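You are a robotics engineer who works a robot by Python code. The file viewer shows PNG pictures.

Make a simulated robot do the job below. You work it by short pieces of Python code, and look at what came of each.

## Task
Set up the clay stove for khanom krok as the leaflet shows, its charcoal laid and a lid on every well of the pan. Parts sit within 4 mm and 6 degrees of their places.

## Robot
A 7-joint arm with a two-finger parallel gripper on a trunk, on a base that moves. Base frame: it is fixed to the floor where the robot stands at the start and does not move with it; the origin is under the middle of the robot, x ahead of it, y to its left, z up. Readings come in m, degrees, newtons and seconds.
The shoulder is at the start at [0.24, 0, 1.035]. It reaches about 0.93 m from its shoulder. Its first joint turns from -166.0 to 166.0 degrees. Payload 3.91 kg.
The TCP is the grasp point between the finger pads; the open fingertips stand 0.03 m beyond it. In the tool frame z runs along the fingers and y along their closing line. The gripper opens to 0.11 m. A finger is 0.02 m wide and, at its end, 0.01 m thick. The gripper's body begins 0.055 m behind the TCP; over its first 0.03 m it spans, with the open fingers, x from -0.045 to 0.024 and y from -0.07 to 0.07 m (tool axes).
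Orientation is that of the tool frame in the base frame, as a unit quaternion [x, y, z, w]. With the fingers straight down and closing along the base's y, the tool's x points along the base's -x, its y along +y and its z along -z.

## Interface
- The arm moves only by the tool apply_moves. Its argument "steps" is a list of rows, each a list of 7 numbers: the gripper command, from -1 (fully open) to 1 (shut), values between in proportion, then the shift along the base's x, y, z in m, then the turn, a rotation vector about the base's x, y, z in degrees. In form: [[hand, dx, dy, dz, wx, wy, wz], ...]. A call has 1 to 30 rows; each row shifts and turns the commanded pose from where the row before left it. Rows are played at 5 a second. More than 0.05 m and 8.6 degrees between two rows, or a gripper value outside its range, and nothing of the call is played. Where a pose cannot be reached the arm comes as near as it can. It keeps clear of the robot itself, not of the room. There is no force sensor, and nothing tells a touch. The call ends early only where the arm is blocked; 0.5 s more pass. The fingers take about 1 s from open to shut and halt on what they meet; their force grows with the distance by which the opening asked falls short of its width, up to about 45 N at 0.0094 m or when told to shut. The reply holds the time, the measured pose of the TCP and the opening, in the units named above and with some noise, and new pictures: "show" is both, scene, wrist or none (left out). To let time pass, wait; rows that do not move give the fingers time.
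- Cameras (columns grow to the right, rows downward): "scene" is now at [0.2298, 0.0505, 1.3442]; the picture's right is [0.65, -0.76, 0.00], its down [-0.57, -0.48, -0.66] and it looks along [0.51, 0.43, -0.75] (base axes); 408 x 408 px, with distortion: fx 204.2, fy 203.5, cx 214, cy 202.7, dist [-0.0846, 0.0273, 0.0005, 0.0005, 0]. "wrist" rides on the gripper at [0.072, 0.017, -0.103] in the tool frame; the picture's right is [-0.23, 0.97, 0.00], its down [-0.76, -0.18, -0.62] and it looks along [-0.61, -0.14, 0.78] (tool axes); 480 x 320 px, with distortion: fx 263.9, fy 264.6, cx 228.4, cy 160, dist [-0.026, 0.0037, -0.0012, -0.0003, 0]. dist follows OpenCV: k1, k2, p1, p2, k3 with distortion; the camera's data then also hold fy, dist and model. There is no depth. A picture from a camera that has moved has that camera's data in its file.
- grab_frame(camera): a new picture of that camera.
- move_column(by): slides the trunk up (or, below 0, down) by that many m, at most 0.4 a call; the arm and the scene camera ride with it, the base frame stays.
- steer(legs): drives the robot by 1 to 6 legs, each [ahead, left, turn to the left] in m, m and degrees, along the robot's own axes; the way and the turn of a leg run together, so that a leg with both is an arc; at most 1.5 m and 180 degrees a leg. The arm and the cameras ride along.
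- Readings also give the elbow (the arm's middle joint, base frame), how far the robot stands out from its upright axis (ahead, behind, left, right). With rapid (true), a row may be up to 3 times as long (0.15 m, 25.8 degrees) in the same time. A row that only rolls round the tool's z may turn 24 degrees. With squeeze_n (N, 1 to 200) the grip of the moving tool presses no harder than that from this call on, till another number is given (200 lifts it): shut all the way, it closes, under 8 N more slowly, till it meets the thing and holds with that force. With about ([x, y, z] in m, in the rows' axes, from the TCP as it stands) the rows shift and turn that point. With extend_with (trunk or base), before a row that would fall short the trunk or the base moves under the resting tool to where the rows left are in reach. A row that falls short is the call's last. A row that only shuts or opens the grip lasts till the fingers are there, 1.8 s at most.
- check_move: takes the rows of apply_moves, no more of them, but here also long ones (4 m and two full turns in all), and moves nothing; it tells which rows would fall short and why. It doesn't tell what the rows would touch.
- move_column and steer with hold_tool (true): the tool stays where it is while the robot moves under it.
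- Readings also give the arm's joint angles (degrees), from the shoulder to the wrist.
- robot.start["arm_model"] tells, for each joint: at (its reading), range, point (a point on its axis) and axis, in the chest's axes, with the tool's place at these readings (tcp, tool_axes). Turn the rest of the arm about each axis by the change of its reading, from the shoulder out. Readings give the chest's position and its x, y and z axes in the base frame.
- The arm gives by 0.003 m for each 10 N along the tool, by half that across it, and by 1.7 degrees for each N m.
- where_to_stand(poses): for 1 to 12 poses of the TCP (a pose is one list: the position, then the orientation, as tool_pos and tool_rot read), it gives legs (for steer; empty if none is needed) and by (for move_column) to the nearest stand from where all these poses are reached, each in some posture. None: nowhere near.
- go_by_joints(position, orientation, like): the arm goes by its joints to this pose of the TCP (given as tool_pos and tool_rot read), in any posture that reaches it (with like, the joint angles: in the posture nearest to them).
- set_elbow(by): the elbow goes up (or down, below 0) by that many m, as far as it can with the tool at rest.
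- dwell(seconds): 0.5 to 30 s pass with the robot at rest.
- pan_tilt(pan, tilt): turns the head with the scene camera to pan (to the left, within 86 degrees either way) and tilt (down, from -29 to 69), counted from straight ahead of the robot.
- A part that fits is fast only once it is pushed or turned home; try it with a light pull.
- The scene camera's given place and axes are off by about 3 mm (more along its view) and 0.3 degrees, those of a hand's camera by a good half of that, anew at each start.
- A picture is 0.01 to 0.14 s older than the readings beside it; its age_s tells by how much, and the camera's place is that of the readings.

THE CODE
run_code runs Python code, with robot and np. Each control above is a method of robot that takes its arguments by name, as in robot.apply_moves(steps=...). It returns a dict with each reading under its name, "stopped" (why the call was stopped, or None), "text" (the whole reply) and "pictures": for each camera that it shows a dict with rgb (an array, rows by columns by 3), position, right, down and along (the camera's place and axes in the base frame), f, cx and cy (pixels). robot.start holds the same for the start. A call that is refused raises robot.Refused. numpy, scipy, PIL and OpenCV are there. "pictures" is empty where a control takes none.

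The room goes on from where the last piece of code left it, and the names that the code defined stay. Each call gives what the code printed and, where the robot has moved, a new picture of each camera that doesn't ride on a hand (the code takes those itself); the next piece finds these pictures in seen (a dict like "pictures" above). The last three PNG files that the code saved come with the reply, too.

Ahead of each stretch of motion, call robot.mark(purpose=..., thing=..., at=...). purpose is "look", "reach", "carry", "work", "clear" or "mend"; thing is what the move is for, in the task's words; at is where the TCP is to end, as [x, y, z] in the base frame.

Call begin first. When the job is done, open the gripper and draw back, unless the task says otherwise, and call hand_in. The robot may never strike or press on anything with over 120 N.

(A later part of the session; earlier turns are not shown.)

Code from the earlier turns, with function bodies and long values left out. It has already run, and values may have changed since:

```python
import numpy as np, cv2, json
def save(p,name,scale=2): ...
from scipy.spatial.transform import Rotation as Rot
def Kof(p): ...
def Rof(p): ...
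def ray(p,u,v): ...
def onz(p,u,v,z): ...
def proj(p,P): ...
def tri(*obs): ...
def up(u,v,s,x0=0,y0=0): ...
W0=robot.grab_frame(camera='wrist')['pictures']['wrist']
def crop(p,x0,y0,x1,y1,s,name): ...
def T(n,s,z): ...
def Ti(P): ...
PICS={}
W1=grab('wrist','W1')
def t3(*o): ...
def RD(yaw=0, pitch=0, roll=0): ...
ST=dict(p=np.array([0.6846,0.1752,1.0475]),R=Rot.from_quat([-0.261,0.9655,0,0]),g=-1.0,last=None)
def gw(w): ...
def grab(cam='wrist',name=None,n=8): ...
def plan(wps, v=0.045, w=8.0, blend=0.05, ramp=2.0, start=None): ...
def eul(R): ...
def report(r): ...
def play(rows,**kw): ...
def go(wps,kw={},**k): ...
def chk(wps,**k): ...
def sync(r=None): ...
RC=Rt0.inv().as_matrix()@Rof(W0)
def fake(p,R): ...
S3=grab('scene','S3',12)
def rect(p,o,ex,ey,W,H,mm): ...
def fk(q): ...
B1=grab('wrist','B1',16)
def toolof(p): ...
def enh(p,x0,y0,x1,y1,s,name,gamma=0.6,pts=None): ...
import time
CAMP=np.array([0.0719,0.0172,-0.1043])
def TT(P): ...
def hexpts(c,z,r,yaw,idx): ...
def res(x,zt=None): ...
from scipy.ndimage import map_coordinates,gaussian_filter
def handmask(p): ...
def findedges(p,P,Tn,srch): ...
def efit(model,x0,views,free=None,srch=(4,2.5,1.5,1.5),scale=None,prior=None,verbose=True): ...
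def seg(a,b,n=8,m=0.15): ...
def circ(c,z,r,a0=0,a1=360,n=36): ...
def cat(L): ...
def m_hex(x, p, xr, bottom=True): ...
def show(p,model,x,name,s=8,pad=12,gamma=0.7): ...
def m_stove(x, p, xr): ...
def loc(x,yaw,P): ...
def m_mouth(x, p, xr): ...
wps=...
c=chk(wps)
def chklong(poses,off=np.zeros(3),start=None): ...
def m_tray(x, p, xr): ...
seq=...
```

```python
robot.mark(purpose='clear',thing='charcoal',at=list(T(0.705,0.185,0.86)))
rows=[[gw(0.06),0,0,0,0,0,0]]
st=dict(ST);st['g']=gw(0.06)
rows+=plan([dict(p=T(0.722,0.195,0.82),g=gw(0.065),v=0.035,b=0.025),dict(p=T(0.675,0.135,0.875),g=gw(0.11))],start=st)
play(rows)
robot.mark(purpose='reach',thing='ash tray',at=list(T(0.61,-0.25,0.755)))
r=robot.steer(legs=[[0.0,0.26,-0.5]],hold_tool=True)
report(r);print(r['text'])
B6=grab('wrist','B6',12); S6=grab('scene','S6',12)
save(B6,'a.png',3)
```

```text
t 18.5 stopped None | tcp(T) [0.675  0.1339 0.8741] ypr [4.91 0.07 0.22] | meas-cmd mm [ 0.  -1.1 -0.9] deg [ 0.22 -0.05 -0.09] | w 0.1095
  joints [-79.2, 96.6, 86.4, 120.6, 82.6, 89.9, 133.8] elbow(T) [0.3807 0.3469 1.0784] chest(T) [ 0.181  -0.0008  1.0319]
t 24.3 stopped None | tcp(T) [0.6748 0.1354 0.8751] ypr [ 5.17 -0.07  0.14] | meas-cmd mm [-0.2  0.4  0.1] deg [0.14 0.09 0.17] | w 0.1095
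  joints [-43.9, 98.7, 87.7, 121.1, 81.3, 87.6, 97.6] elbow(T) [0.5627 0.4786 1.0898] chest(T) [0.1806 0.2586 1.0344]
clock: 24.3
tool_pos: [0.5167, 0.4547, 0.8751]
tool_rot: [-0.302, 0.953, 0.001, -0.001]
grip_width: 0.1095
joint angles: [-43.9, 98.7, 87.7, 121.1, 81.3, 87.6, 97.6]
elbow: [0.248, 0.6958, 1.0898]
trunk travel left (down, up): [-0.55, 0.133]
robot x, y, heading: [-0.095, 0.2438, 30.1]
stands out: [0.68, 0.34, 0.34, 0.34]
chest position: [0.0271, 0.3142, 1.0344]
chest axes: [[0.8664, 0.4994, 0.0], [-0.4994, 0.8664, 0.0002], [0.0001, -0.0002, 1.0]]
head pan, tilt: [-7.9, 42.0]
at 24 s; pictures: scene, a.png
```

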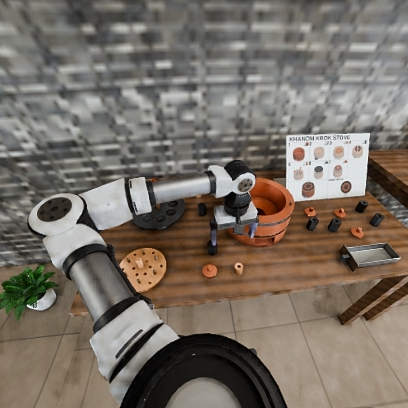

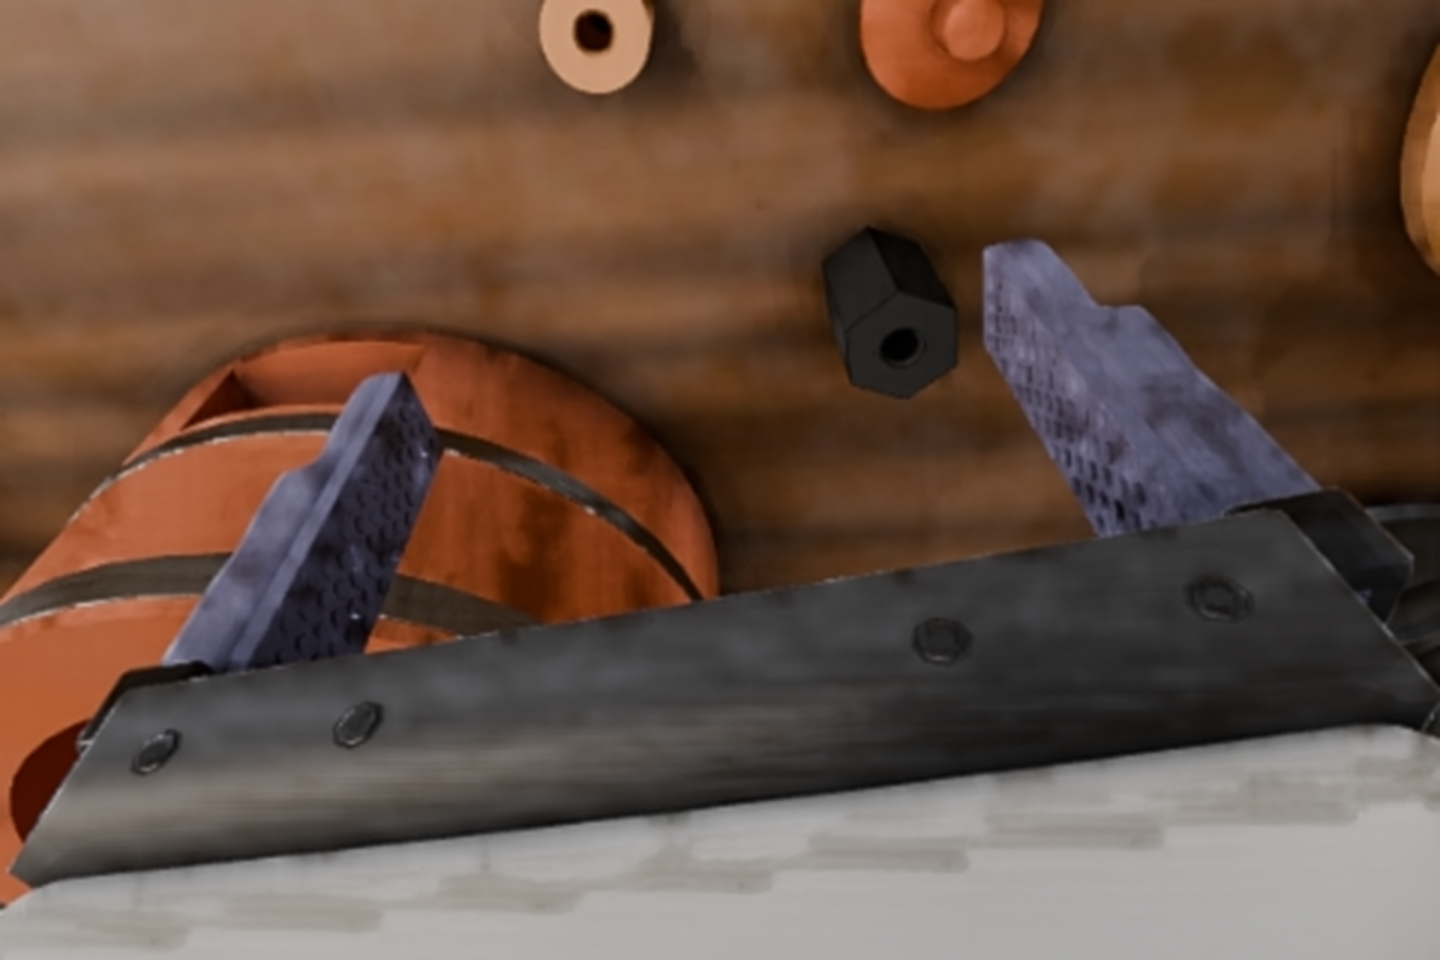

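```python
seq=[(T(0.62,0.02,0.87),RD(12)),(T(0.61,-0.27,0.86),RD(88,-40)),(T(0.61,-0.25,0.755),RD(88,-40)),(T(0.59,-0.23,0.80),RD(100,-40)),(T(0.53,-0.13,0.80),RD(140,-40)),(T(0.495,-0.0,0.78),RD(180,-40)),(T(0.495,0,0.765),RD(180,-40)),(T(0.69,0,0.765),RD(180,-40))]
c=chklong(seq)
if 'every row' in c['text']:
    go([dict(p=T(0.615,0.0,0.87),R=RD(12))])
    B7=grab('wrist','B7',16)
    go([dict(p=T(0.61,-0.27,0.86),R=RD(88,-40),g=gw(0.07))])
    B8=grab('wrist','B8',16); S7=grab('scene','S7',12)
    save(B7,'a.png',3);save(B8,'b.png',3)
```

```text
every row is in reach
6 rows
t 25.8 stopped None | tcp(T) [ 0.6129 -0.0006  0.8703] ypr [12.31 -0.07  0.15] | meas-cmd mm [-2.1 -0.6  0.3] deg [0.13 0.1  0.31] | w 0.1095
  joints [-22.1, 100.3, 89.8, 119.4, 80.7, 85.4, 70.9] elbow(T) [0.6186 0.3603 1.0991] chest(T) [0.1805 0.2588 1.0344]
13 rows
t 28.9 stopped None | tcp(T) [ 0.6081 -0.2697  0.8603] ypr [ 87.95 -40.23  -0.04] | meas-cmd mm [-1.9  0.3  0.3] deg [-0.23 -0.03 -0.02] | w 0.0706
  joints [-0.1, 88.0, 90.8, 100.0, 98.8, 49.8, -10.4] elbow(T) [0.6402 0.2245 1.0219] chest(T) [0.1806 0.2588 1.0344]
at 29 s; pictures: scene, a.png, b.png
```

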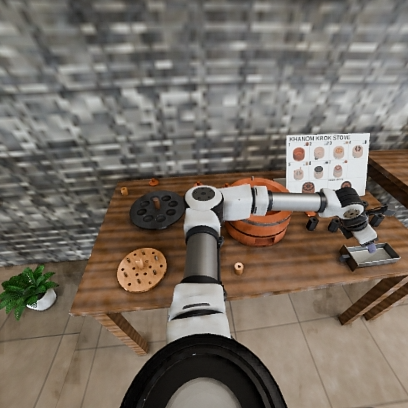

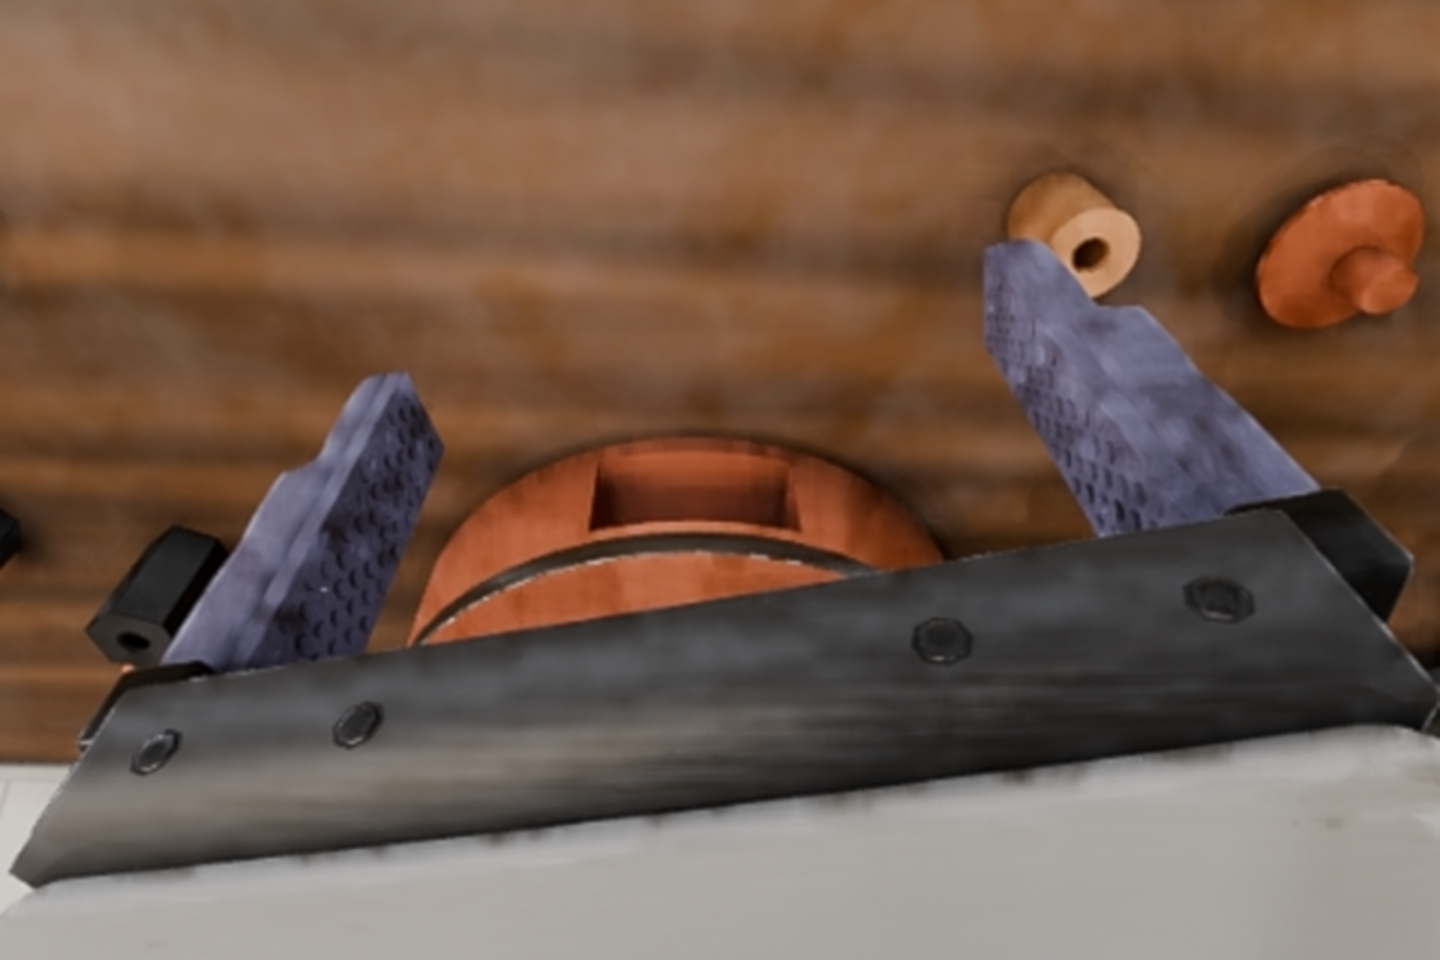

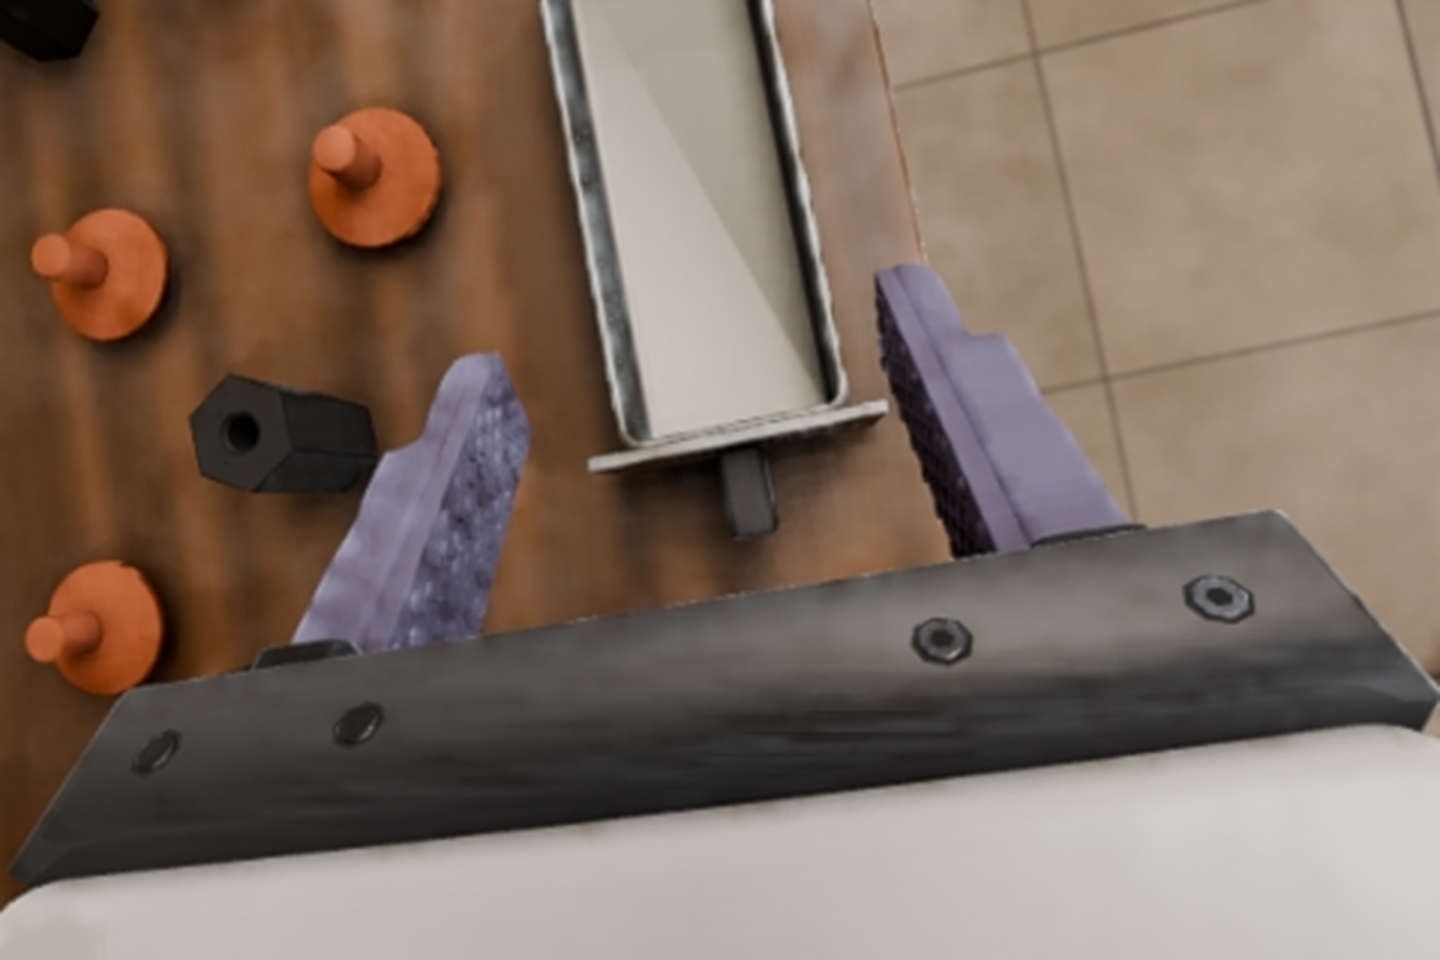

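```python
def corr(p,mount,dv=np.zeros(6)):
    q=dict(p);R=Rof(p);pos=np.array(p['position'],float)
    piv=toolof(p)[0] if p['rgb'].shape[1]==480 else pos
    pos=pos+R@mount[:3];R=R@Rot.from_rotvec(np.radians(mount[3:])).as_matrix()
    D=Rot.from_rotvec(np.radians(dv[3:])).as_matrix()
    pos=piv+D@(pos-piv)+dv[:3];R=D@R
    q.update(position=pos,right=R[:,0],down=R[:,1],along=R[:,2]);return q
def iswrist(p): return p['rgb'].shape[1]==480
class BA:
    def __init__(s): s.v={};s.sig={};s.mu={};s.items=[]
    def var(s,n,x,sig):
        if n not in s.v: s.v[n]=float(x);s.mu[n]=float(x);s.sig[n]=sig
        return n
    def vec(s,n,xs,sigs): return [s.var(f'{n}{i}',x,g) for i,(x,g) in enumerate(zip(xs,sigs))]
    def get(s,ns): return np.array([s.v[n] if isinstance(n,str) else n for n in ns],float)
    def camn(s,vn):
        w=iswrist(PICS[vn])
        return s.vec('mw' if w else 'ms',np.zeros(6),[.0017]*3+[.17]*3 if w else [.003,.003,.005,.3,.3,.3])+s.vec('v_'+vn+'_',np.zeros(6),[.0007]*3+[.1]*3 if w else [.001]*3+[.12]*3)
    def cam(s,vn):
        c=s.get(s.camn(vn));return corr(PICS[vn],c[:6],c[6:])
    def add(s,model,ns,views,w=1.0,pt=None):
        for vn in views:
            p=PICS[vn];handmask(p)
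            if 'fl' not in p: p['fl']=gaussian_filter(np.sqrt(p['rgb'].astype(float)/255)*255,(0.5,0.5,0))
            s.items.append(dict(m=model,ns=list(ns),vn=vn,cn=s.camn(vn),w=w,pt=pt))
    def solve(s,srchs=(3,2,1.5,1.5),inner=2):
        names=list(s.v);ix={n:i for i,n in enumerate(names)}
        for sr in srchs:
            for it in s.items:
                it['xr']=s.get(it['ns'])
                if it['pt'] is None:
                    q=s.cam(it['vn']);it['obs']=findedges(q,*it['m'](it['xr'],q,it['xr']),sr)
            for _ in range(inner):
                H=np.diag([1/s.sig[n]**2 for n in names]);g=np.array([(s.v[n]-s.mu[n])/s.sig[n]**2 for n in names])
                for it in s.items:
                    ns=it['ns']+it['cn'];x=s.get(ns);k=len(it['ns']);p=PICS[it['vn']];q0_=s.cam(it['vn'])
                    if it['pt'] is None:
                        E,n,ok,w=it['obs']
                        if ok.sum()<4: it['r']=np.zeros(0);continue
                    def f(x,q=None):
                        q=q or corr(p,x[k:k+6],x[k+6:])
                        if it['pt'] is not None: return (proj(q,it['m'](x[:k]))-it['pt']).ravel()
                        return (((proj(q,it['m'](x[:k],q0_,it['xr'])[0])-E)*n).sum(1)*w)[ok]
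                    r=f(x,q0_);it['r']=r;J=[];id_=[]
                    for j,nm in enumerate(ns):
                        if not isinstance(nm,str): continue
                        y=x.copy();y[j]+=1e-5;J.append((f(y,q0_ if j<k else None)-r)/1e-5);id_.append(ix[nm])
                    J=np.array(J).T;c=0.35*max(1,sr/1.5) if it['pt'] is None else 1.0
                    W=it['w']/(1+(r/c)**2)/0.3**2*min(1,14/len(r))
                    np.add.at(H,np.ix_(id_,id_),J.T@(J*W[:,None]));np.add.at(g,id_,J.T@(W*r))
                d=-np.linalg.solve(H,g)
                for n_,dd in zip(names,d): s.v[n_]+=dd
        s.sd=dict(zip(names,np.sqrt(np.diag(np.linalg.inv(H)))))
    def pr(s,*pre):
        for q in pre:
            ns=[n for n in s.v if n==q or (n.startswith(q) and n[len(q):].isdigit())]
            print(q,s.get(ns),'+-',np.array([s.sd[n] for n in ns]))
def m_hexT(x,p,xr): # n,s,yaw,zt,h,R
    f=lambda x:np.array([x[0],x[1],x[3]+x[4],x[4],x[5],x[2]]);return m_hex(f(x),p,f(xr))
# initial values of the charcoal on the right
CH={}
for nm,(u,v) in dict(C5=(250,476),C4=(150,362),C3=(490,286),C2=(665,289)).items():
    c=Ti(onz(W1,*up(u,v,3),0.769));best=None
    for y in range(0,60,10):
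        x=efit(m_hex,[c[0],c[1],0.769,0.05,0.019,y],[W1],free=[0,1,5],srch=(2,1.5),verbose=False);e=np.mean(np.minimum(abs(efit.fun),1))
        if best is None or e<best[0]: best=(e,x)
    CH[nm]=best[1];print(nm,best)
```

```text
C5 (np.float64(0.1666685158162014), array([ 0.8446, -0.5051,  0.769 ,  0.05  ,  0.019 , 48.6241]))
C4 (np.float64(0.16742835014609636), array([ 0.7586, -0.5147,  0.769 ,  0.05  ,  0.019 ,  4.4203]))
C3 (np.float64(0.15846777378729798), array([ 0.7594, -0.311 ,  0.769 ,  0.05  ,  0.019 , 31.2009]))
C2 (np.float64(0.15707852156222216), array([ 0.7814, -0.2232,  0.769 ,  0.05  ,  0.019 ,  3.5975]))
at 29 s; pictures: none, as the robot has not moved
```

```python
enh(B7,180,135,290,195,12,'a.png',0.8); enh(B8,185,110,305,195,11,'b.png',0.6); enh(B8,170,0,300,150,7,'c.png',0.9);
```

```text
at 29 s; pictures: a.png, b.png, c.png
```

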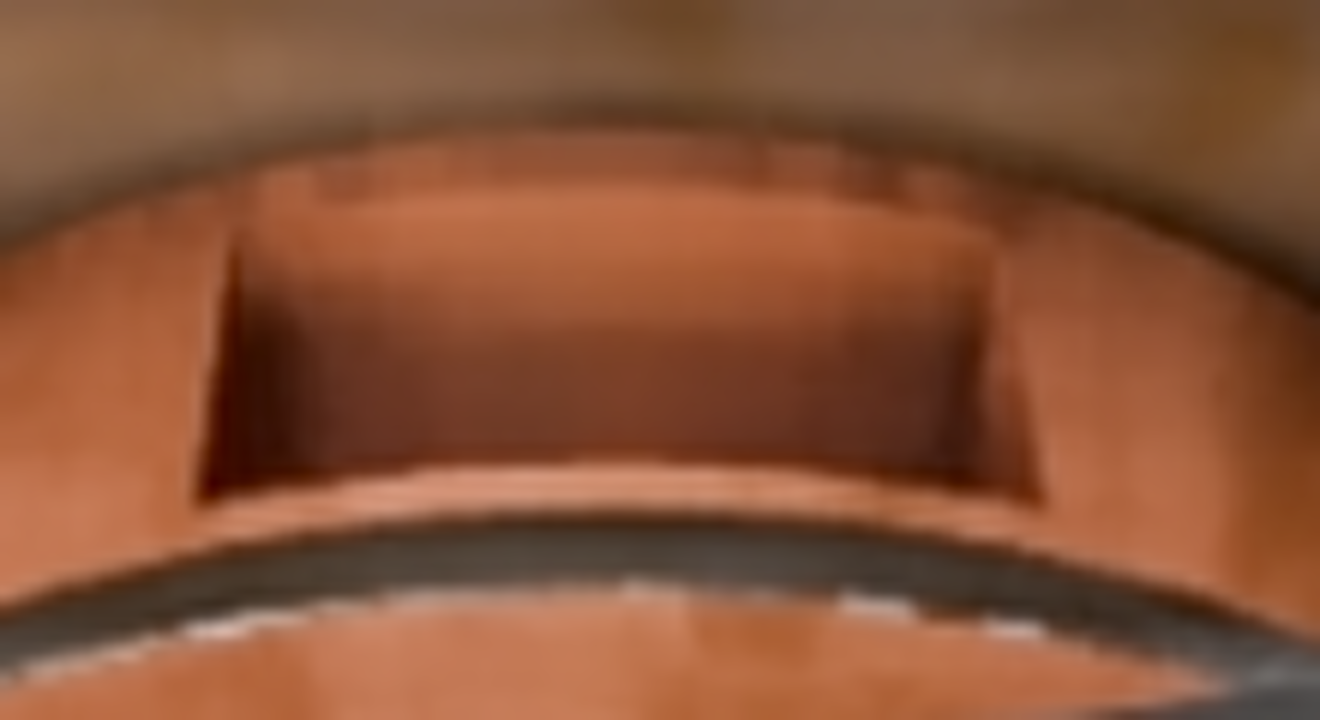

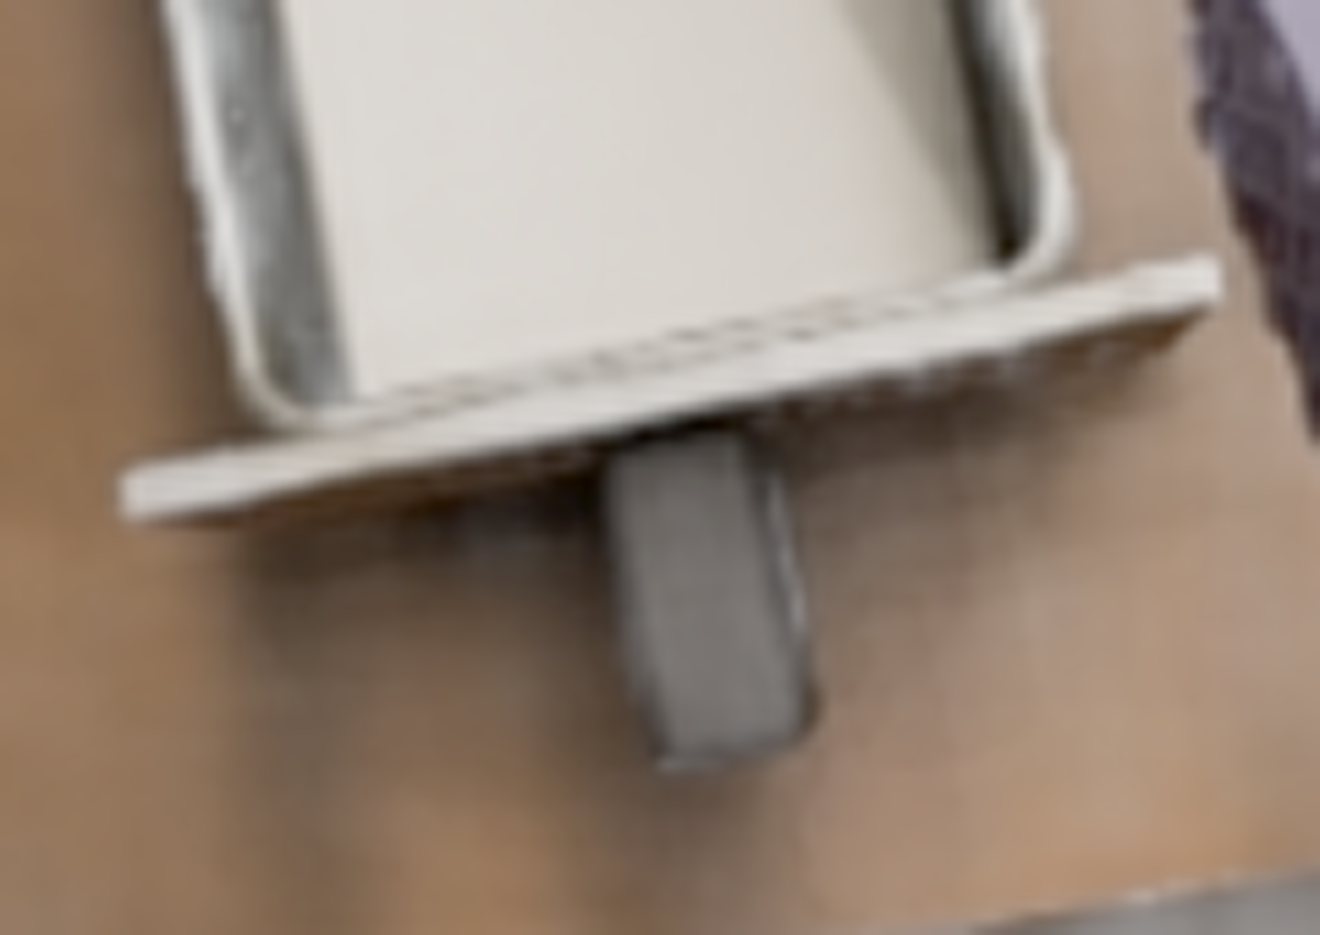

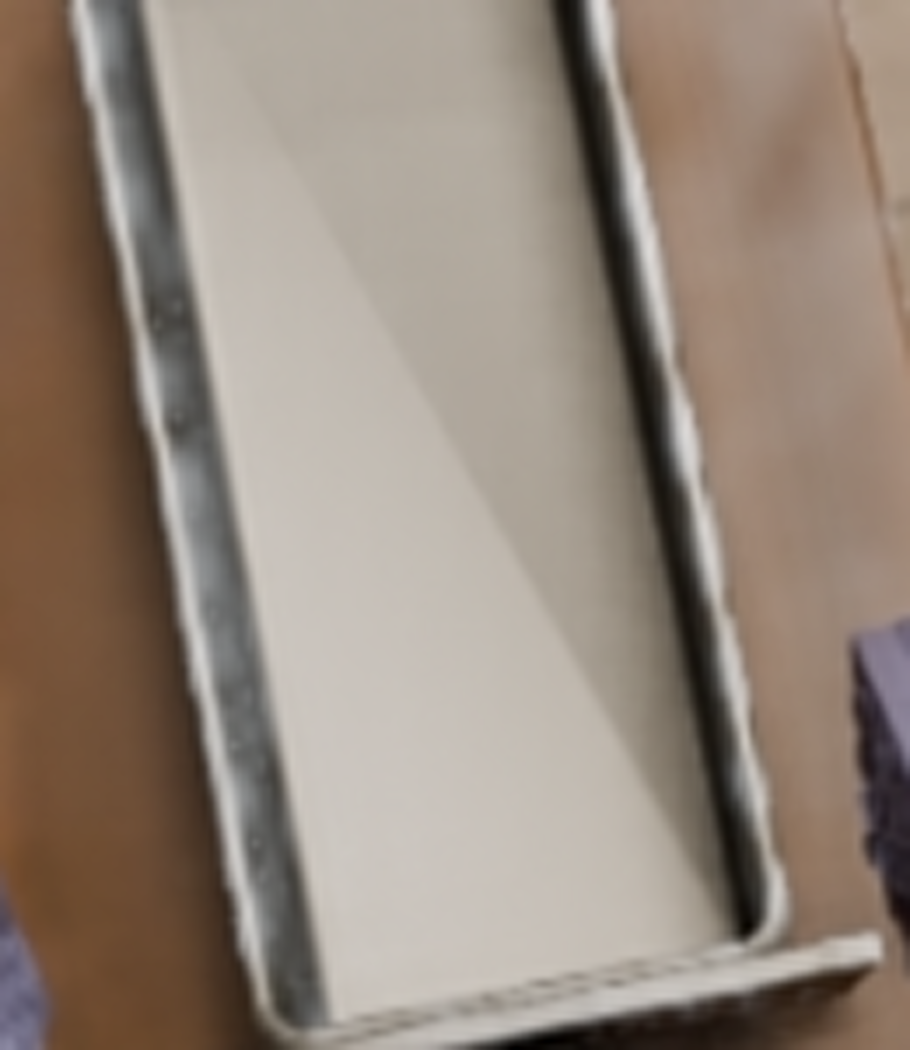

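```python
ba=BA();zt=ba.var('zt',0.719,0.01);hh=ba.var('chh',0.05,0.003);hR=ba.var('chR',0.019,0.002)
def addhex(nm,x,views): ba.add(m_hexT,ba.vec(nm+'_',[x[0],x[1],x[5]],[.01,.01,10])+[zt,hh,hR],views)
addhex('C5',CH['C5'],['W1']);addhex('C4',CH['C4'],['W0','W1']);addhex('C3',CH['C3'],['W0','W1','B8']);addhex('C2',CH['C2'],['W1','B7'])
addhex('Ca',[0.630,-0.0218,0,0,0,-15.2],['B1','B2','B3']);addhex('C0',[0.7245,0.1945,0,0,0,4.8],['B5','B6'])
sv=ba.vec('st',[0.8475,-0.001,-0.8],[.01,.01,3]);Ro=ba.var('Ro',0.1284,.003);Ri=ba.var('Ri',0.098,.003);zr=ba.var('zrim',0.858,.01)
def m_rim(x,p,xr):
    cam=Ti(p['position']);az=np.degrees(np.arctan2(xr[1]-cam[1],xr[0]-cam[0]))
    return cat([circ(x,x[2],x[3],az-85,az+85,40),circ(x,x[2],x[4],n=72)])
ba.add(m_rim,[sv[0],sv[1],zr,Ro,Ri],['S0','S1','S2','S5','W1'],w=3)
mo=ba.vec('mo',[0.037,0.730,0.769,0.775],[.003,.005,.005,.005])
ba.add(m_mouth,[sv[0],sv[1],sv[2],Ro,mo[0],mo[1],mo[2],zt,mo[3]],['B1','B2','B6','B7','S2','S5'],w=2)
def mcorner(sy,top): 
    return lambda x:TT(loc(x,x[2],[[-np.sqrt(x[3]**2-x[4]**2),sy*x[4],x[6] if top else x[5]]]))
for vn,org,L in [('B1',(12,230,105),[(-1,0,212,362),(-1,1,236,620),(1,0,968,222),(1,1,1074,474)]),('B7',(12,180,135),[(-1,0,233,232),(-1,1,194,508),(1,0,1000,240),(1,1,1049,510)])]:
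    for sy,tp_,u,v in L: ba.add(mcorner(sy,tp_),[sv[0],sv[1],sv[2],Ro,mo[0],mo[1],mo[2]],[vn],w=1 if tp_ else .3,pt=np.array(up(u,v,*org)))
pn=ba.vec('pin',[0.113,0.875],[.003,.005])
def mpin(a): return lambda x:TT(loc(x,x[2]+a,[[x[3],0,x[4]]]))
for vn,a,uv in [('W1',-120,up(966,355,3)),('S2',120,up(152,468,12,150,175)),('S2',-120,up(853,412,12,150,175)),('S2',0,up(488,85,12,150,175)),('S1',0,up(662,122,10,290,175)),('S1',-120,up(835,596,10,290,175)),('S1',120,up(196,256,10,290,175)),('S0',120,up(690,380,8,110,120)),('S0',0,up(958,205,8,110,120)),('S0',-120,up(1126,438,8,110,120))]:
    ba.add(mpin(a),sv+pn,[vn],w=.5,pt=np.array(uv))
tv=ba.vec('tr',[0.614,-0.283,-92],[.01,.01,5]);td=ba.vec('td',[0.030,0.177,0.034,0.044,0.044,0.0035,0.028,0.03],[.005]*8) # wall h, L, halfw, plate h, plate halfw, plate t, handle len, handle top
def mtp(fx): return lambda x:TT(loc(x,x[2],[fx(x[4:])])+[0,0,x[3]])
pc=lambda sy,out,top:(lambda d:[-d[5]*out,sy*d[4],d[3]*top])
for vn,org,L in [('B8',(11,185,110),[(pc(1,0,1),121,474),(pc(1,1,1),128,521),(pc(-1,0,1),1213,254),(pc(-1,1,1),1222,299),(lambda d:[-d[5]-d[6],0,d[7]],731,752),(lambda d:[-d[5],0,d[7]],680,438)]),
  ('B1',(12,0,70),[(pc(1,1,1),220,905),(pc(1,0,1),190,925),(pc(1,1,0),462,632),(lambda d:[-d[5]-d[6],0,d[7]],182,382)]),('W0',(8,280,0),[(pc(1,1,1),1270,208),(pc(1,0,1),1252,221)]),('W1',(8,0,0),[(pc(1,1,1),1284,132),(pc(1,0,1),1266,138),(pc(1,1,0),1340,85)])]:
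    for fx,u,v in L: ba.add(mtp(fx),tv+[zt]+td,[vn],w=.5,pt=np.array(up(u,v,*org)))
def m_trayT(x,p,xr):
    d=x[4:];cam=Ti(p['position']);dr=xr[4:]
    cl=loc([0,0],-xr[2],[[cam[0]-xr[0],cam[1]-xr[1],0]])[0]
    zs=[0 if cl[1]>dr[2] else d[0],0 if cl[0]>dr[1] else d[0],0 if cl[1]<-dr[2] else d[0]]
    g=lambda a,b,n,m:seg(*(loc(x,x[2],[a,b])+[0,0,x[3]]),n,m)
    return cat([g([0,d[2],zs[0]],[d[1],d[2],zs[0]],24,.08),g([d[1],d[2],zs[1]],[d[1],-d[2],zs[1]],10,.15),g([0,-d[2],zs[2]],[d[1],-d[2],zs[2]],24,.08)])
ba.add(m_trayT,tv+[zt]+td,['W0','W1','B8'],w=2)
# rest R0 and lids
def m_restT(x,p,xr): # n,s,zt,h,R,rhole
    cam=Ti(p['position']);az=np.degrees(np.arctan2(xr[1]-cam[1],xr[0]-cam[0]))
    return cat([circ(x,x[2]+x[3],x[4],az-85,az+85,16),circ(x,x[2]+x[3],x[5],n=16),circ(x,x[2],x[4],az+110,az+250,12)])
c=Ti(onz(B7,*up(1090,253,3),0.755));print(c,Ti(onz(B1,*up(1231,87,3),0.755)),Ti(onz(B6,*up(593,31,3),0.755)))
rv=ba.vec('rest',[0.036,0.0145,0.005],[.005,.003,.002])
ba.add(m_restT,ba.vec('R0_',c[:2],[.01,.01])+[zt]+rv,['B1','B6','B7'])
t0=time.time();ba.solve((4,3,2,1.5,1.5));print(time.time()-t0)
ba.pr('zt','chh','chR','mw','ms','st','Ro','Ri','zrim','mo','pin','tr','td','rest','R0_','C0_','C2_','C3_','C4_','C5_')
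for vn in ['W0','W1','B1','B2','B3','B5','B6','B7','B8','S0','S1','S2','S5']: print(vn,ba.get([f'v_{vn}_{i}' for i in range(6)]))
print([(it['vn'],it['m'].__name__,np.median(abs(it['r'])).round(2)) for it in ba.items if len(it['r'])])
```

```text
[0.6294 0.117  0.755 ] [0.6318 0.1176 0.755 ] [0.6311 0.1193 0.755 ]
21.32517123222351
zt [0.72] +- [0.0013]
chh [0.0498] +- [0.0002]
chR [0.019] +- [0.0001]
mw [-0.0008 -0.     -0.001   0.0796 -0.0894 -0.0719] +- [0.0006 0.0007 0.0012 0.078  0.0674 0.0675]
ms [-0.0003  0.0015 -0.0046 -0.0433  0.0625  0.1323] +- [0.0015 0.0015 0.0016 0.1117 0.1179 0.122 ]
st [ 0.846  -0.0028 -1.2858] +- [0.0008 0.0007 0.0969]
Ro [0.1287] +- [0.0003]
Ri [0.098] +- [0.0002]
zrim [0.8574] +- [0.0013]
mo [0.0372 0.7289 0.7692 0.7749] +- [0.0001 0.0013 0.0012 0.0012]
pin [0.114  0.8725] +- [0.0004 0.0014]
tr [  0.6126  -0.2803 -91.3812] +- [0.0006 0.0007 0.1041]
td [0.0337 0.1772 0.0314 0.0428 0.0403 0.0037 0.0268 0.0286] +- [0.0005 0.0004 0.0001 0.0005 0.0002 0.0003 0.0004 0.001 ]
rest [0.03   0.0144 0.0045] +- [0.0004 0.0001 0.0001]
R0_ [0.6318 0.1181] +- [0.0007 0.0006]
C0_ [0.7235 0.1946 4.9174] +- [0.0008 0.0007 0.6801]
C2_ [ 0.779  -0.2247  5.3072] +- [0.0007 0.0007 1.2028]
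C3_ [ 0.7572 -0.3125 31.8848] +- [0.0007 0.0007 0.8333]
C4_ [ 0.7561 -0.5163  5.3873] +- [0.0008 0.0009 1.4967]
C5_ [ 0.842  -0.5068 49.3149] +- [0.0009 0.001  2.4373]
W0 [ 0.0001  0.0006  0.0003  0.1001 -0.0622  0.0254]
W1 [-0.0002 -0.0002 -0.0002 -0.0345  0.0297 -0.0864]
B1 [-0.0005 -0.0008 -0.0007 -0.0876 -0.0121  0.0275]
B2 [ 0.0006 -0.0002 -0.0007  0.0108 -0.0131  0.0034]
B3 [-0.0003  0.      0.0002 -0.0129  0.0113  0.0011]
B5 [-0.0006  0.0001  0.0009  0.006   0.0353  0.0025]
B6 [ 0.0004  0.0009 -0.0006  0.0127 -0.0021  0.1066]
B7 [ 0.0004 -0.0005  0.0011 -0.0828 -0.1053  0.0008]
B8 [ 0.0003  0.0001 -0.0002 -0.0231 -0.0139 -0.1068]
S0 [-0.0001 -0.0002 -0.0002 -0.0272 -0.004  -0.0104]
S1 [-0.0002  0.0005 -0.0001  0.0319  0.021   0.0645]
S2 [-0.0001 -0.0001  0.     -0.0024  0.0066 -0.0284]
S5 [-0.0003 -0.0003  0.0002  0.0041  0.0107 -0.0477]
[('W1', 'm_hexT', np.float64(0.1)), ('W0', 'm_hexT', np.float64(0.1)), ('W1', 'm_hexT', np.float64(0.11)), ('W0', 'm_hexT', np.float64(0.15)), ('W1', 'm_hexT', np.float64(0.11)), ('B8', 'm_hexT', np.float64(0.09)), ('W1', 'm_hexT', np.float64(0.14)), ('B7', 'm_hexT', np.float64(0.06)), ('B1', 'm_hexT', np.float64(0.15)), ('B2', 'm_hexT', np.float64(0.14)), ('B3', 'm_hexT', np.float64(10.0)), ('B5', 'm_hexT', np.float64(0.12)), ('B6', 'm_hexT', np.float64(0.12)), ('S0', 'm_rim', np.float64(0.1)), ('S1', 'm_rim', np.float64(0.07)), ('S2', 'm_rim', np.float64(0.11)), ('S5', 'm_rim', np.float64(0.12)), ('W1', 'm_rim', np.float64(0.11)), ('B1', 'm_mouth', np.float64(0.11)), ('B2', 'm_mouth', np.float64(0.12)), ('B6', 'm_mouth', np.float64(0.15)), ('B7', 'm_mouth', np.float64(0.12)), ('S2', 'm_mouth', np.float64(0.3)), ('S5', 'm_mouth', np.float64(0.37)), ('B1', '<lambda>', np.float64(0.76)), ('B1', '<lambda>', np.float64(0.16)), ('B1',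 '<lambda>', np.float64(0.56)), ('B1', '<lambda>', np.float64(0.13)), ('B7', '<lambda>', np.float64(0.17)), ('B7', '<lambda>', np.float64(0.03)), ('B7', '<lambda>', np.float64(0.35)), ('B7', '<lambda>', np.float64(0.17)), ('W1', '<lambda>', np.float64(0.08)), ('S2', '<lambda>', np.float64(0.07)), ('S2', '<lambda>', np.float64(0.06)), ('S2', '<lambda>', np.float64(0.09)), ('S1', '<lambda>', np.float64(0.02)), ('S1', '<lambda>', np.float64(0.07)), ('S1', '<lambda>', np.float64(0.2)), ('S0', '<lambda>', np.float64(0.2)), ('S0', '<lambda>', np.float64(0.12)), ('S0', '<lambda>', np.float64(0.23)), ('B8', '<lambda>', np.float64(0.2)), ('B8', '<lambda>', np.float64(0.09)), ('B8', '<lambda>', np.float64(4.74)), ('B8', '<lambda>', np.float64(4.84)), ('B8', '<lambda>', np.float64(1.63)), ('B8', '<lambda>', np.float64(2.28)), ('B1', '<lambda>', np.float64(0.24)), ('B1', '<lambda>', np.float64(0.57)), ('B1', '<lambda>', np.float64(0.36)), ('B1', '<lambda>', np.float64(2.56)), ('W0', '<lambda>', np.float64(0.17)), ('W0', '<lambda>', np.float64(0.28)), ('W1', '<lambda>', np.float64(0.21)), ('W1', '<lambda>', np.float64(0.05)), ('W1', '<lambda>', np.float64(0.42)), ('W0', 'm_trayT', np.float64(0.17)), ('W1', 'm_trayT', np.float64(0.11)), ('B8', 'm_trayT', np.float64(0.08)), ('B1', 'm_restT', np.float64(0.23)), ('B6', 'm_restT', np.float64(0.16)), ('B7', 'm_restT', np.float64(0.21))]
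at 29 s; pictures: none, as the robot has not moved
```

```python
def solve(s,srchs=(3,2,1.5,1.5),inner=2,cpt=1.0):
    names=list(s.v);ix={n:i for i,n in enumerate(names)}
    for sr in srchs:
        for it in s.items:
            it['xr']=s.get(it['ns']);it['qr']=q=s.cam(it['vn'])
            if it['pt'] is None: it['obs']=findedges(q,*it['m'](it['xr'],q,it['xr']),sr)
        for _ in range(inner):
            H=np.diag([1/s.sig[n]**2 for n in names]);g=np.array([(s.v[n]-s.mu[n])/s.sig[n]**2 for n in names])
            for it in s.items:
                ns=it['ns']+it['cn'];x=s.get(ns);k=len(it['ns']);p=PICS[it['vn']];q0_=s.cam(it['vn'])
                if it['pt'] is None:
                    E,n,ok,w=it['obs']
                    if ok.sum()<4: it['r']=np.zeros(0);continue
                def f(x,q=None):
                    q=q or corr(p,x[k:k+6],x[k+6:])
                    if it['pt'] is not None: return (proj(q,it['m'](x[:k]))-it['pt']).ravel()
                    return (((proj(q,it['m'](x[:k],it['qr'],it['xr'])[0])-E)*n).sum(1)*w)[ok]
                r=f(x,q0_);it['r']=r;J=[];id_=[]
                for j,nm in enumerate(ns):
                    if not isinstance(nm,str): continue
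                    y=x.copy();y[j]+=1e-5;J.append((f(y,q0_ if j<k else None)-r)/1e-5);id_.append(ix[nm])
                J=np.array(J).T;c=0.35*max(1,sr/1.5) if it['pt'] is None else cpt
                W=it['w']/(1+(r/c)**2)/0.3**2*min(1,14/len(r))
                np.add.at(H,np.ix_(id_,id_),J.T@(J*W[:,None]));np.add.at(g,id_,J.T@(W*r))
            d=-np.linalg.solve(H,g)
            for n_,dd in zip(names,d): s.v[n_]+=dd
    s.sd=dict(zip(names,np.sqrt(np.diag(np.linalg.inv(H)))))
BA.solve=solve
ba.v.update(tr0=0.6098,td2=0.0345,td4=0.0432)
ba.solve((1.2,1.2,1.2),cpt=3)
ba.pr('zt','chh','chR','mw','ms','st','Ro','Ri','zrim','mo','pin','tr','td')
print([(it['vn'],np.abs(it['r']).max().round(2)) for it in ba.items if it['ns'][0]=='tr0'])
x=ba.get(tv+[zt]+td)
show(ba.cam('B8'),m_trayT,x,'a.png');show(ba.cam('W0'),m_trayT,x,'b.png');show(ba.cam('B7'),m_mouth,ba.get([sv[0],sv[1],sv[2],Ro,mo[0],mo[1],mo[2],zt,mo[3]]),'c.png');
```

```text
zt [0.7201] +- [0.0013]
chh [0.0497] +- [0.0002]
chR [0.019] +- [0.0001]
mw [-0.001  -0.0002 -0.001   0.0435 -0.0749 -0.0767] +- [0.0006 0.0007 0.0012 0.0757 0.0666 0.0667]
ms [-0.0003  0.0015 -0.0042 -0.0324  0.0752  0.1311] +- [0.0015 0.0015 0.0016 0.1115 0.1177 0.1215]
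st [ 0.8459 -0.0029 -1.2865] +- [0.0008 0.0007 0.0963]
Ro [0.1286] +- [0.0003]
Ri [0.0979] +- [0.0002]
zrim [0.8577] +- [0.0013]
mo [0.0372 0.729  0.7692 0.7749] +- [0.0001 0.0013 0.0012 0.0012]
pin [0.114  0.8727] +- [0.0004 0.0014]
tr [  0.6095  -0.28   -91.406 ] +- [0.0006 0.0007 0.096 ]
td [0.0333 0.1775 0.0347 0.0428 0.0434 0.0038 0.0267 0.0334] +- [0.0005 0.0004 0.0001 0.0005 0.0002 0.0003 0.0004 0.0007]
[('B8', np.float64(0.35)), ('B8', np.float64(0.3)), ('B8', np.float64(0.24)), ('B8', np.float64(0.59)), ('B8', np.float64(0.15)), ('B8', np.float64(1.16)), ('B1', np.float64(0.54)), ('B1', np.float64(0.54)), ('B1', np.float64(0.63)), ('B1', np.float64(0.16)), ('W0', np.float64(0.3)), ('W0', np.float64(0.33)), ('W1', np.float64(0.46)), ('W1', np.float64(0.12)), ('W1', np.float64(0.5)), ('W0', np.float64(0.77)), ('W1', np.float64(0.49)), ('B8', np.float64(0.6))]
at 29 s; pictures: a.png, b.png, c.png
```

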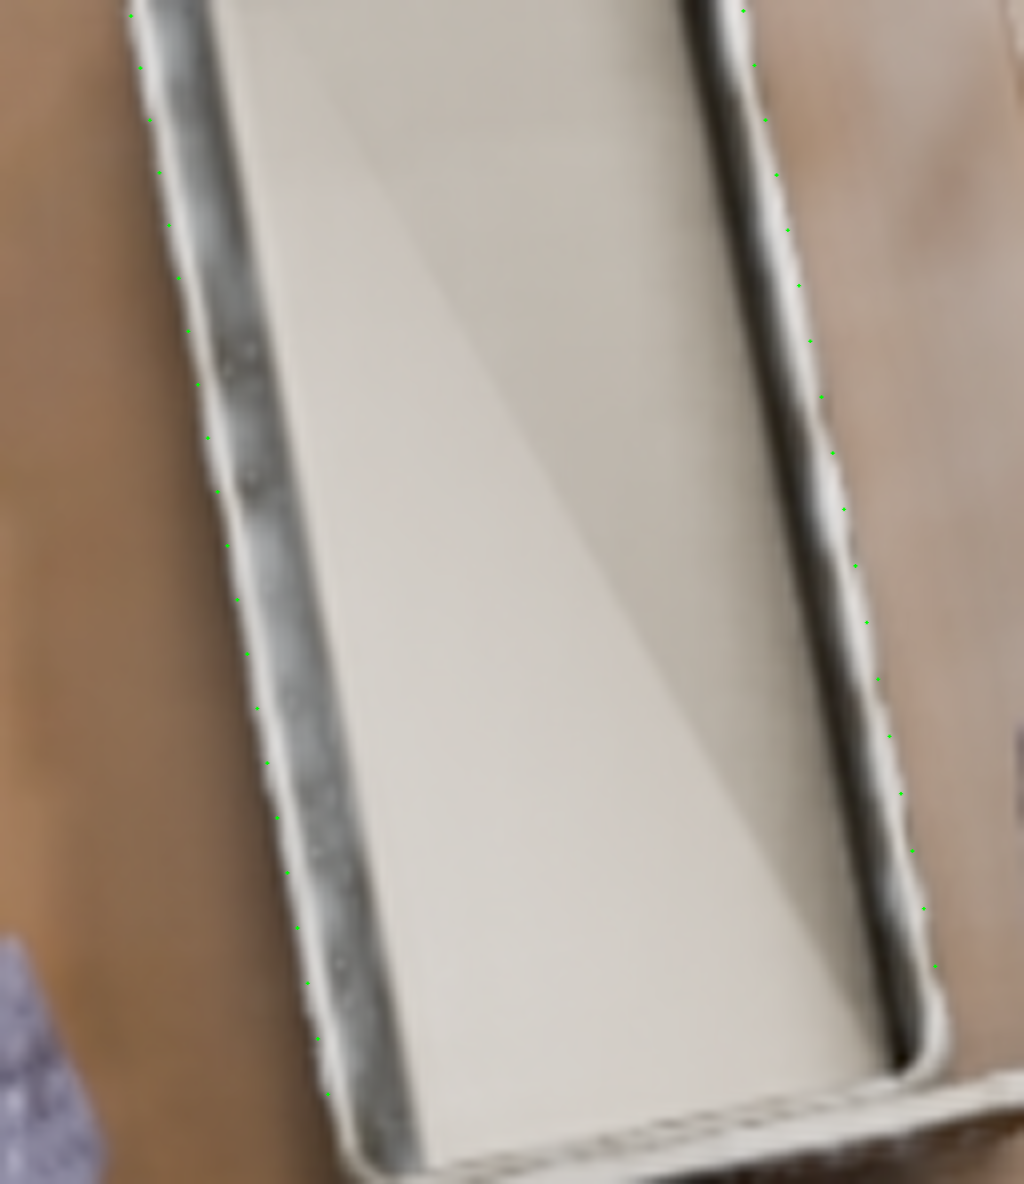

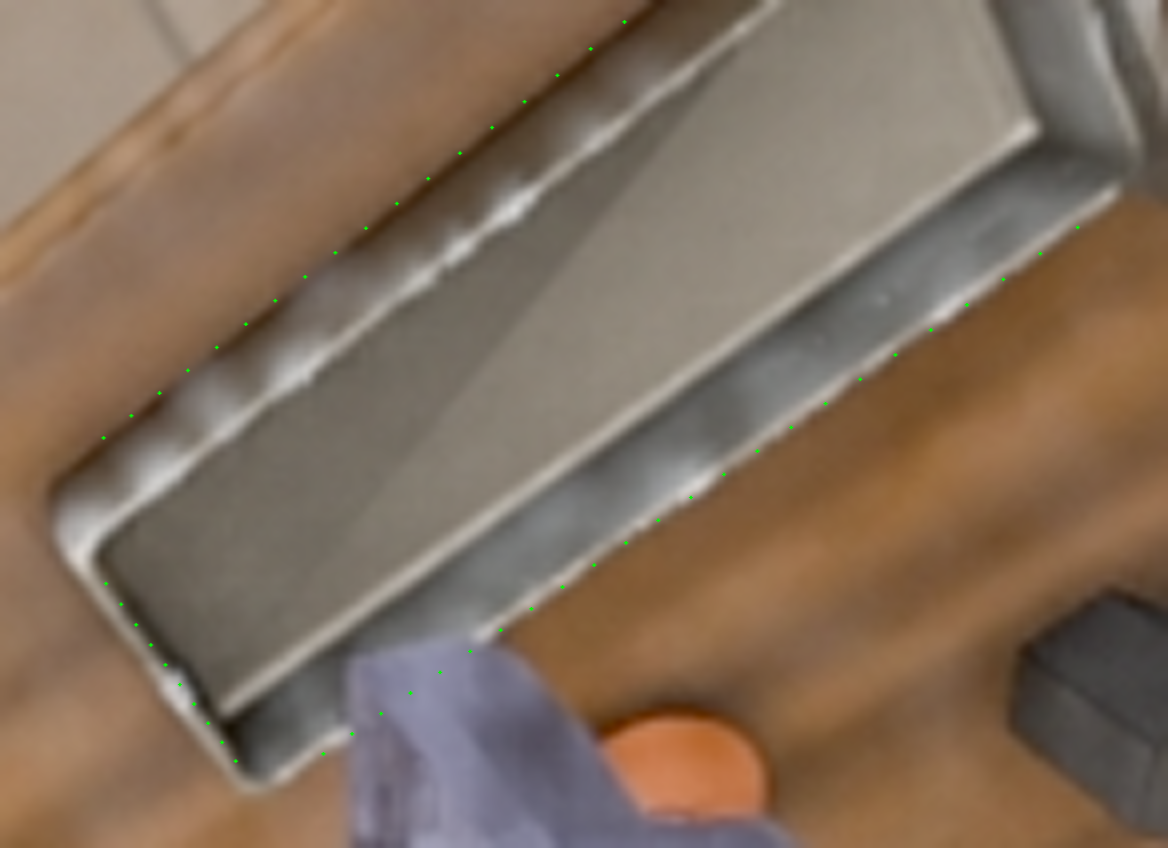

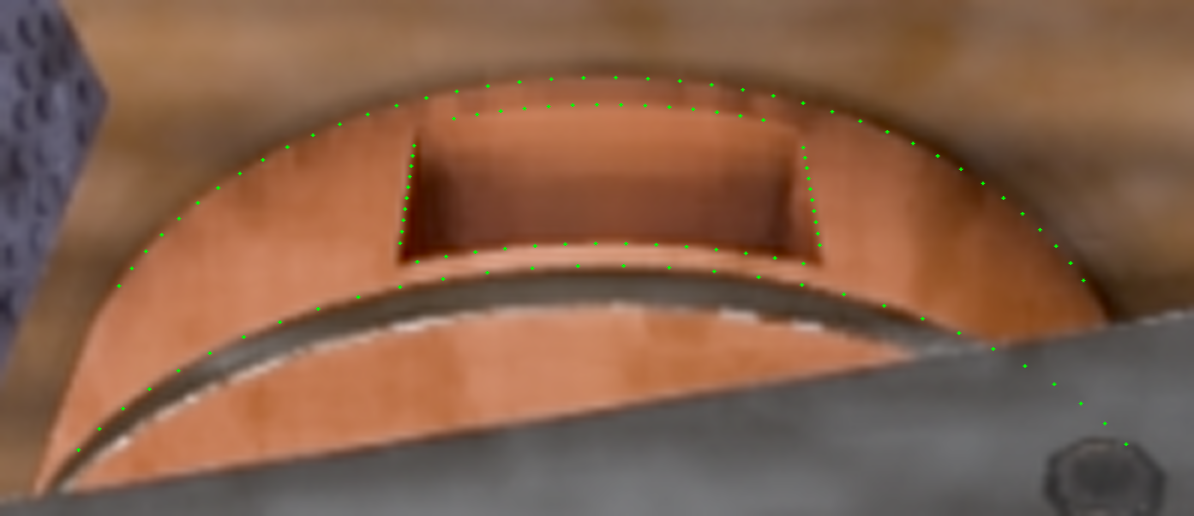

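```python
MW=ba.get([f'mw{i}' for i in range(6)]);MS=ba.get([f'ms{i}' for i in range(6)])
for vn in ['B1','B2','B3','B5','B6','B7','B8']:
    p=PICS[vn];tp,tR=toolof(p);dv=ba.get([f'v_{vn}_{i}' for i in range(6)]);l=p['read']
    CA=np.array(l['chest axes']).T;p_,R_,pts,_=fk(l['joint angles'])
    print(vn,'BA-cmd',(Ti(tp+dv[:3]-p['cmd'][0])*1e3).round(1),'cam-cmd',(Ti(tp-p['cmd'][0])*1e3).round(1),'read-cmd',(Ti(l['tool_pos']-p['cmd'][0])*1e3).round(1),'fk-cmd',(Ti(CA@p_+l['chest position']-p['cmd'][0])*1e3).round(1),'rot',np.degrees(Ti((tR*p['cmd'][1].inv()).as_rotvec())).round(2))
```

```text
B1 BA-cmd [ 1.4 -0.6 -1. ] cam-cmd [ 2.2 -0.3 -0.2] read-cmd [ 2.  -1.6 -0.5] fk-cmd [ 1.6 -2.  -1. ] rot [ 0.14  0.09 -0.19]
B2 BA-cmd [ 0.6  0.3 -0.9] cam-cmd [ 0.1  0.9 -0.2] read-cmd [ 0.8 -0.  -0.9] fk-cmd [ 1.2 -0.8 -1.3] rot [-0.06  0.15 -0.06]
B3 BA-cmd [ 1.2 -0.6 -0.2] cam-cmd [ 1.4 -0.9 -0.6] read-cmd [ 1.6 -0.6  0. ] fk-cmd [ 1.6 -1.2 -1.2] rot [ 0.13  0.13 -0.2 ]
B5 BA-cmd [-1.  -0.3  0.6] cam-cmd [-0.6 -0.6 -0.3] read-cmd [-0.  -0.5  0.8] fk-cmd [-0.6 -1.4 -0.9] rot [-0.17 -0.24 -0.2 ]
B6 BA-cmd [-1.2  1.8 -0.4] cam-cmd [-2.   1.2  0.2] read-cmd [-0.2  0.4  0.1] fk-cmd [-0.2  1.7 -0.3] rot [0.13 0.09 0.11]
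B7 BA-cmd [-3.2 -0.7 -1. ] cam-cmd [-3.3 -0.  -2.1] read-cmd [-2.1 -0.6  0.3] fk-cmd [-2.5 -0.6 -1. ] rot [0.24 0.05 0.13]
B8 BA-cmd [-0.7 -0.7  0.8] cam-cmd [-1.1 -0.5  1.4] read-cmd [-1.9  0.3  0.3] fk-cmd [-1.7  0.9  0.8] rot [-0.23 -0.08 -0.08]
at 29 s; pictures: none, as the robot has not moved
```

```python
def wcam(p): return corr(p,MW)
def best_tool(p):
    l=p['read'];tp,tR=toolof(p);CA=np.array(l['chest axes']).T;p_,R_,_,_=fk(l['joint angles'])
    P=(tp+np.array(l['tool_pos'])+CA@p_+l['chest position']+np.array([0,0,0.0004]))/3
    R=Rot.concatenate([tR,Rot.from_quat(l['tool_rot']),Rot.from_matrix(CA@R_)]).mean()
    return P,R
CAMC=CAMP+RC@MW[:3]; RCC=RC@Rot.from_rotvec(np.radians(MW[3:])).as_matrix()
def look(name=None,n=12):
    # hand picture with the calibrated mount on the best estimate of the tool pose
    p=grab('wrist',name,n);P,R=best_tool(p);q=dict(p);M=R.as_matrix()@RCC
    q.update(position=P+R.apply(CAMC),right=M[:,0],down=M[:,1],along=M[:,2],tp=P,tR=R)
    if name: CP[name]=q
    return q
CP={}
TR=ba.get(tv);TD=ba.get(td);ZT=0.720
def trp(x,y,z,tr=None): 
    tr=TR if tr is None else tr; return TT(loc(tr,tr[2],[[x,y,z+ZT]]))[0]
Rg=RD(TR[2]+180,-40)
go([dict(p=trp(-0.044,0,0.062)+T(0.001,0,0),R=Rg,g=gw(0.045))])
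B9=look('B9');save(B9,'a.png',3)
def trayviz(p,x):
    d=x[4:];L=[]
    for fx in [pc(1,0,1),pc(1,1,1),pc(-1,0,1),pc(-1,1,1),lambda d:[-d[5]-d[6],0,d[7]]]: L.append(mtp(fx)(x)[0])
    return np.array(L)
def m_tray2(x,p,xr):
    d=x[4:];g=lambda a,b,n,m:seg(*(loc(x,x[2],[a,b])+[0,0,x[3]]),n,m)
    return cat([g([0.008,d[2],d[0]],[d[1],d[2],d[0]],60,0),g([0.008,-d[2],d[0]],[d[1],-d[2],d[0]],60,0),g([-d[5],d[4],d[3]],[-d[5],-d[4],d[3]],30,.02),g([0,d[4],d[3]],[0,d[2]+.001,d[3]],4,.1),g([0,-d[4],d[3]],[0,-d[2]-.001,d[3]],4,.1),g([0,d[4],d[3]],[-d[5],d[4],d[3]],2,.3),g([0,-d[4],d[3]],[-d[5],-d[4],d[3]],2,.3)])
x0=np.r_[TR,ZT,TD]
x9=efit(m_tray2,x0,[B9],free=[0,1,2,3],srch=(3,2,1.2,1.2));print(Ti(B9['tp']),eul(B9['tR']))
show(B9,m_tray2,x9,'b.png');
```

```text
4 rows
t 30.1 stopped None | tcp(T) [ 0.6085 -0.2348  0.7805] ypr [ 88.46 -40.46   0.02] | meas-cmd mm [-3.1  1.2 -1.5] deg [-0.46  0.02 -0.15] | w 0.0505
  joints [-5.4, 81.9, 98.1, 103.9, 107.4, 44.4, -11.5] elbow(T) [0.6344 0.254  0.9783] chest(T) [0.1805 0.2588 1.0344]
fit [  0.6106  -0.2809 -91.3039   0.7143   0.0333   0.1775   0.0347   0.0428
   0.0434   0.0038   0.0267   0.0334] n 70 med 0.168
[ 0.6091 -0.2346  0.7809] [ 88.37 -40.37  -0.03]
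at 30 s; pictures: scene, a.png, b.png
```

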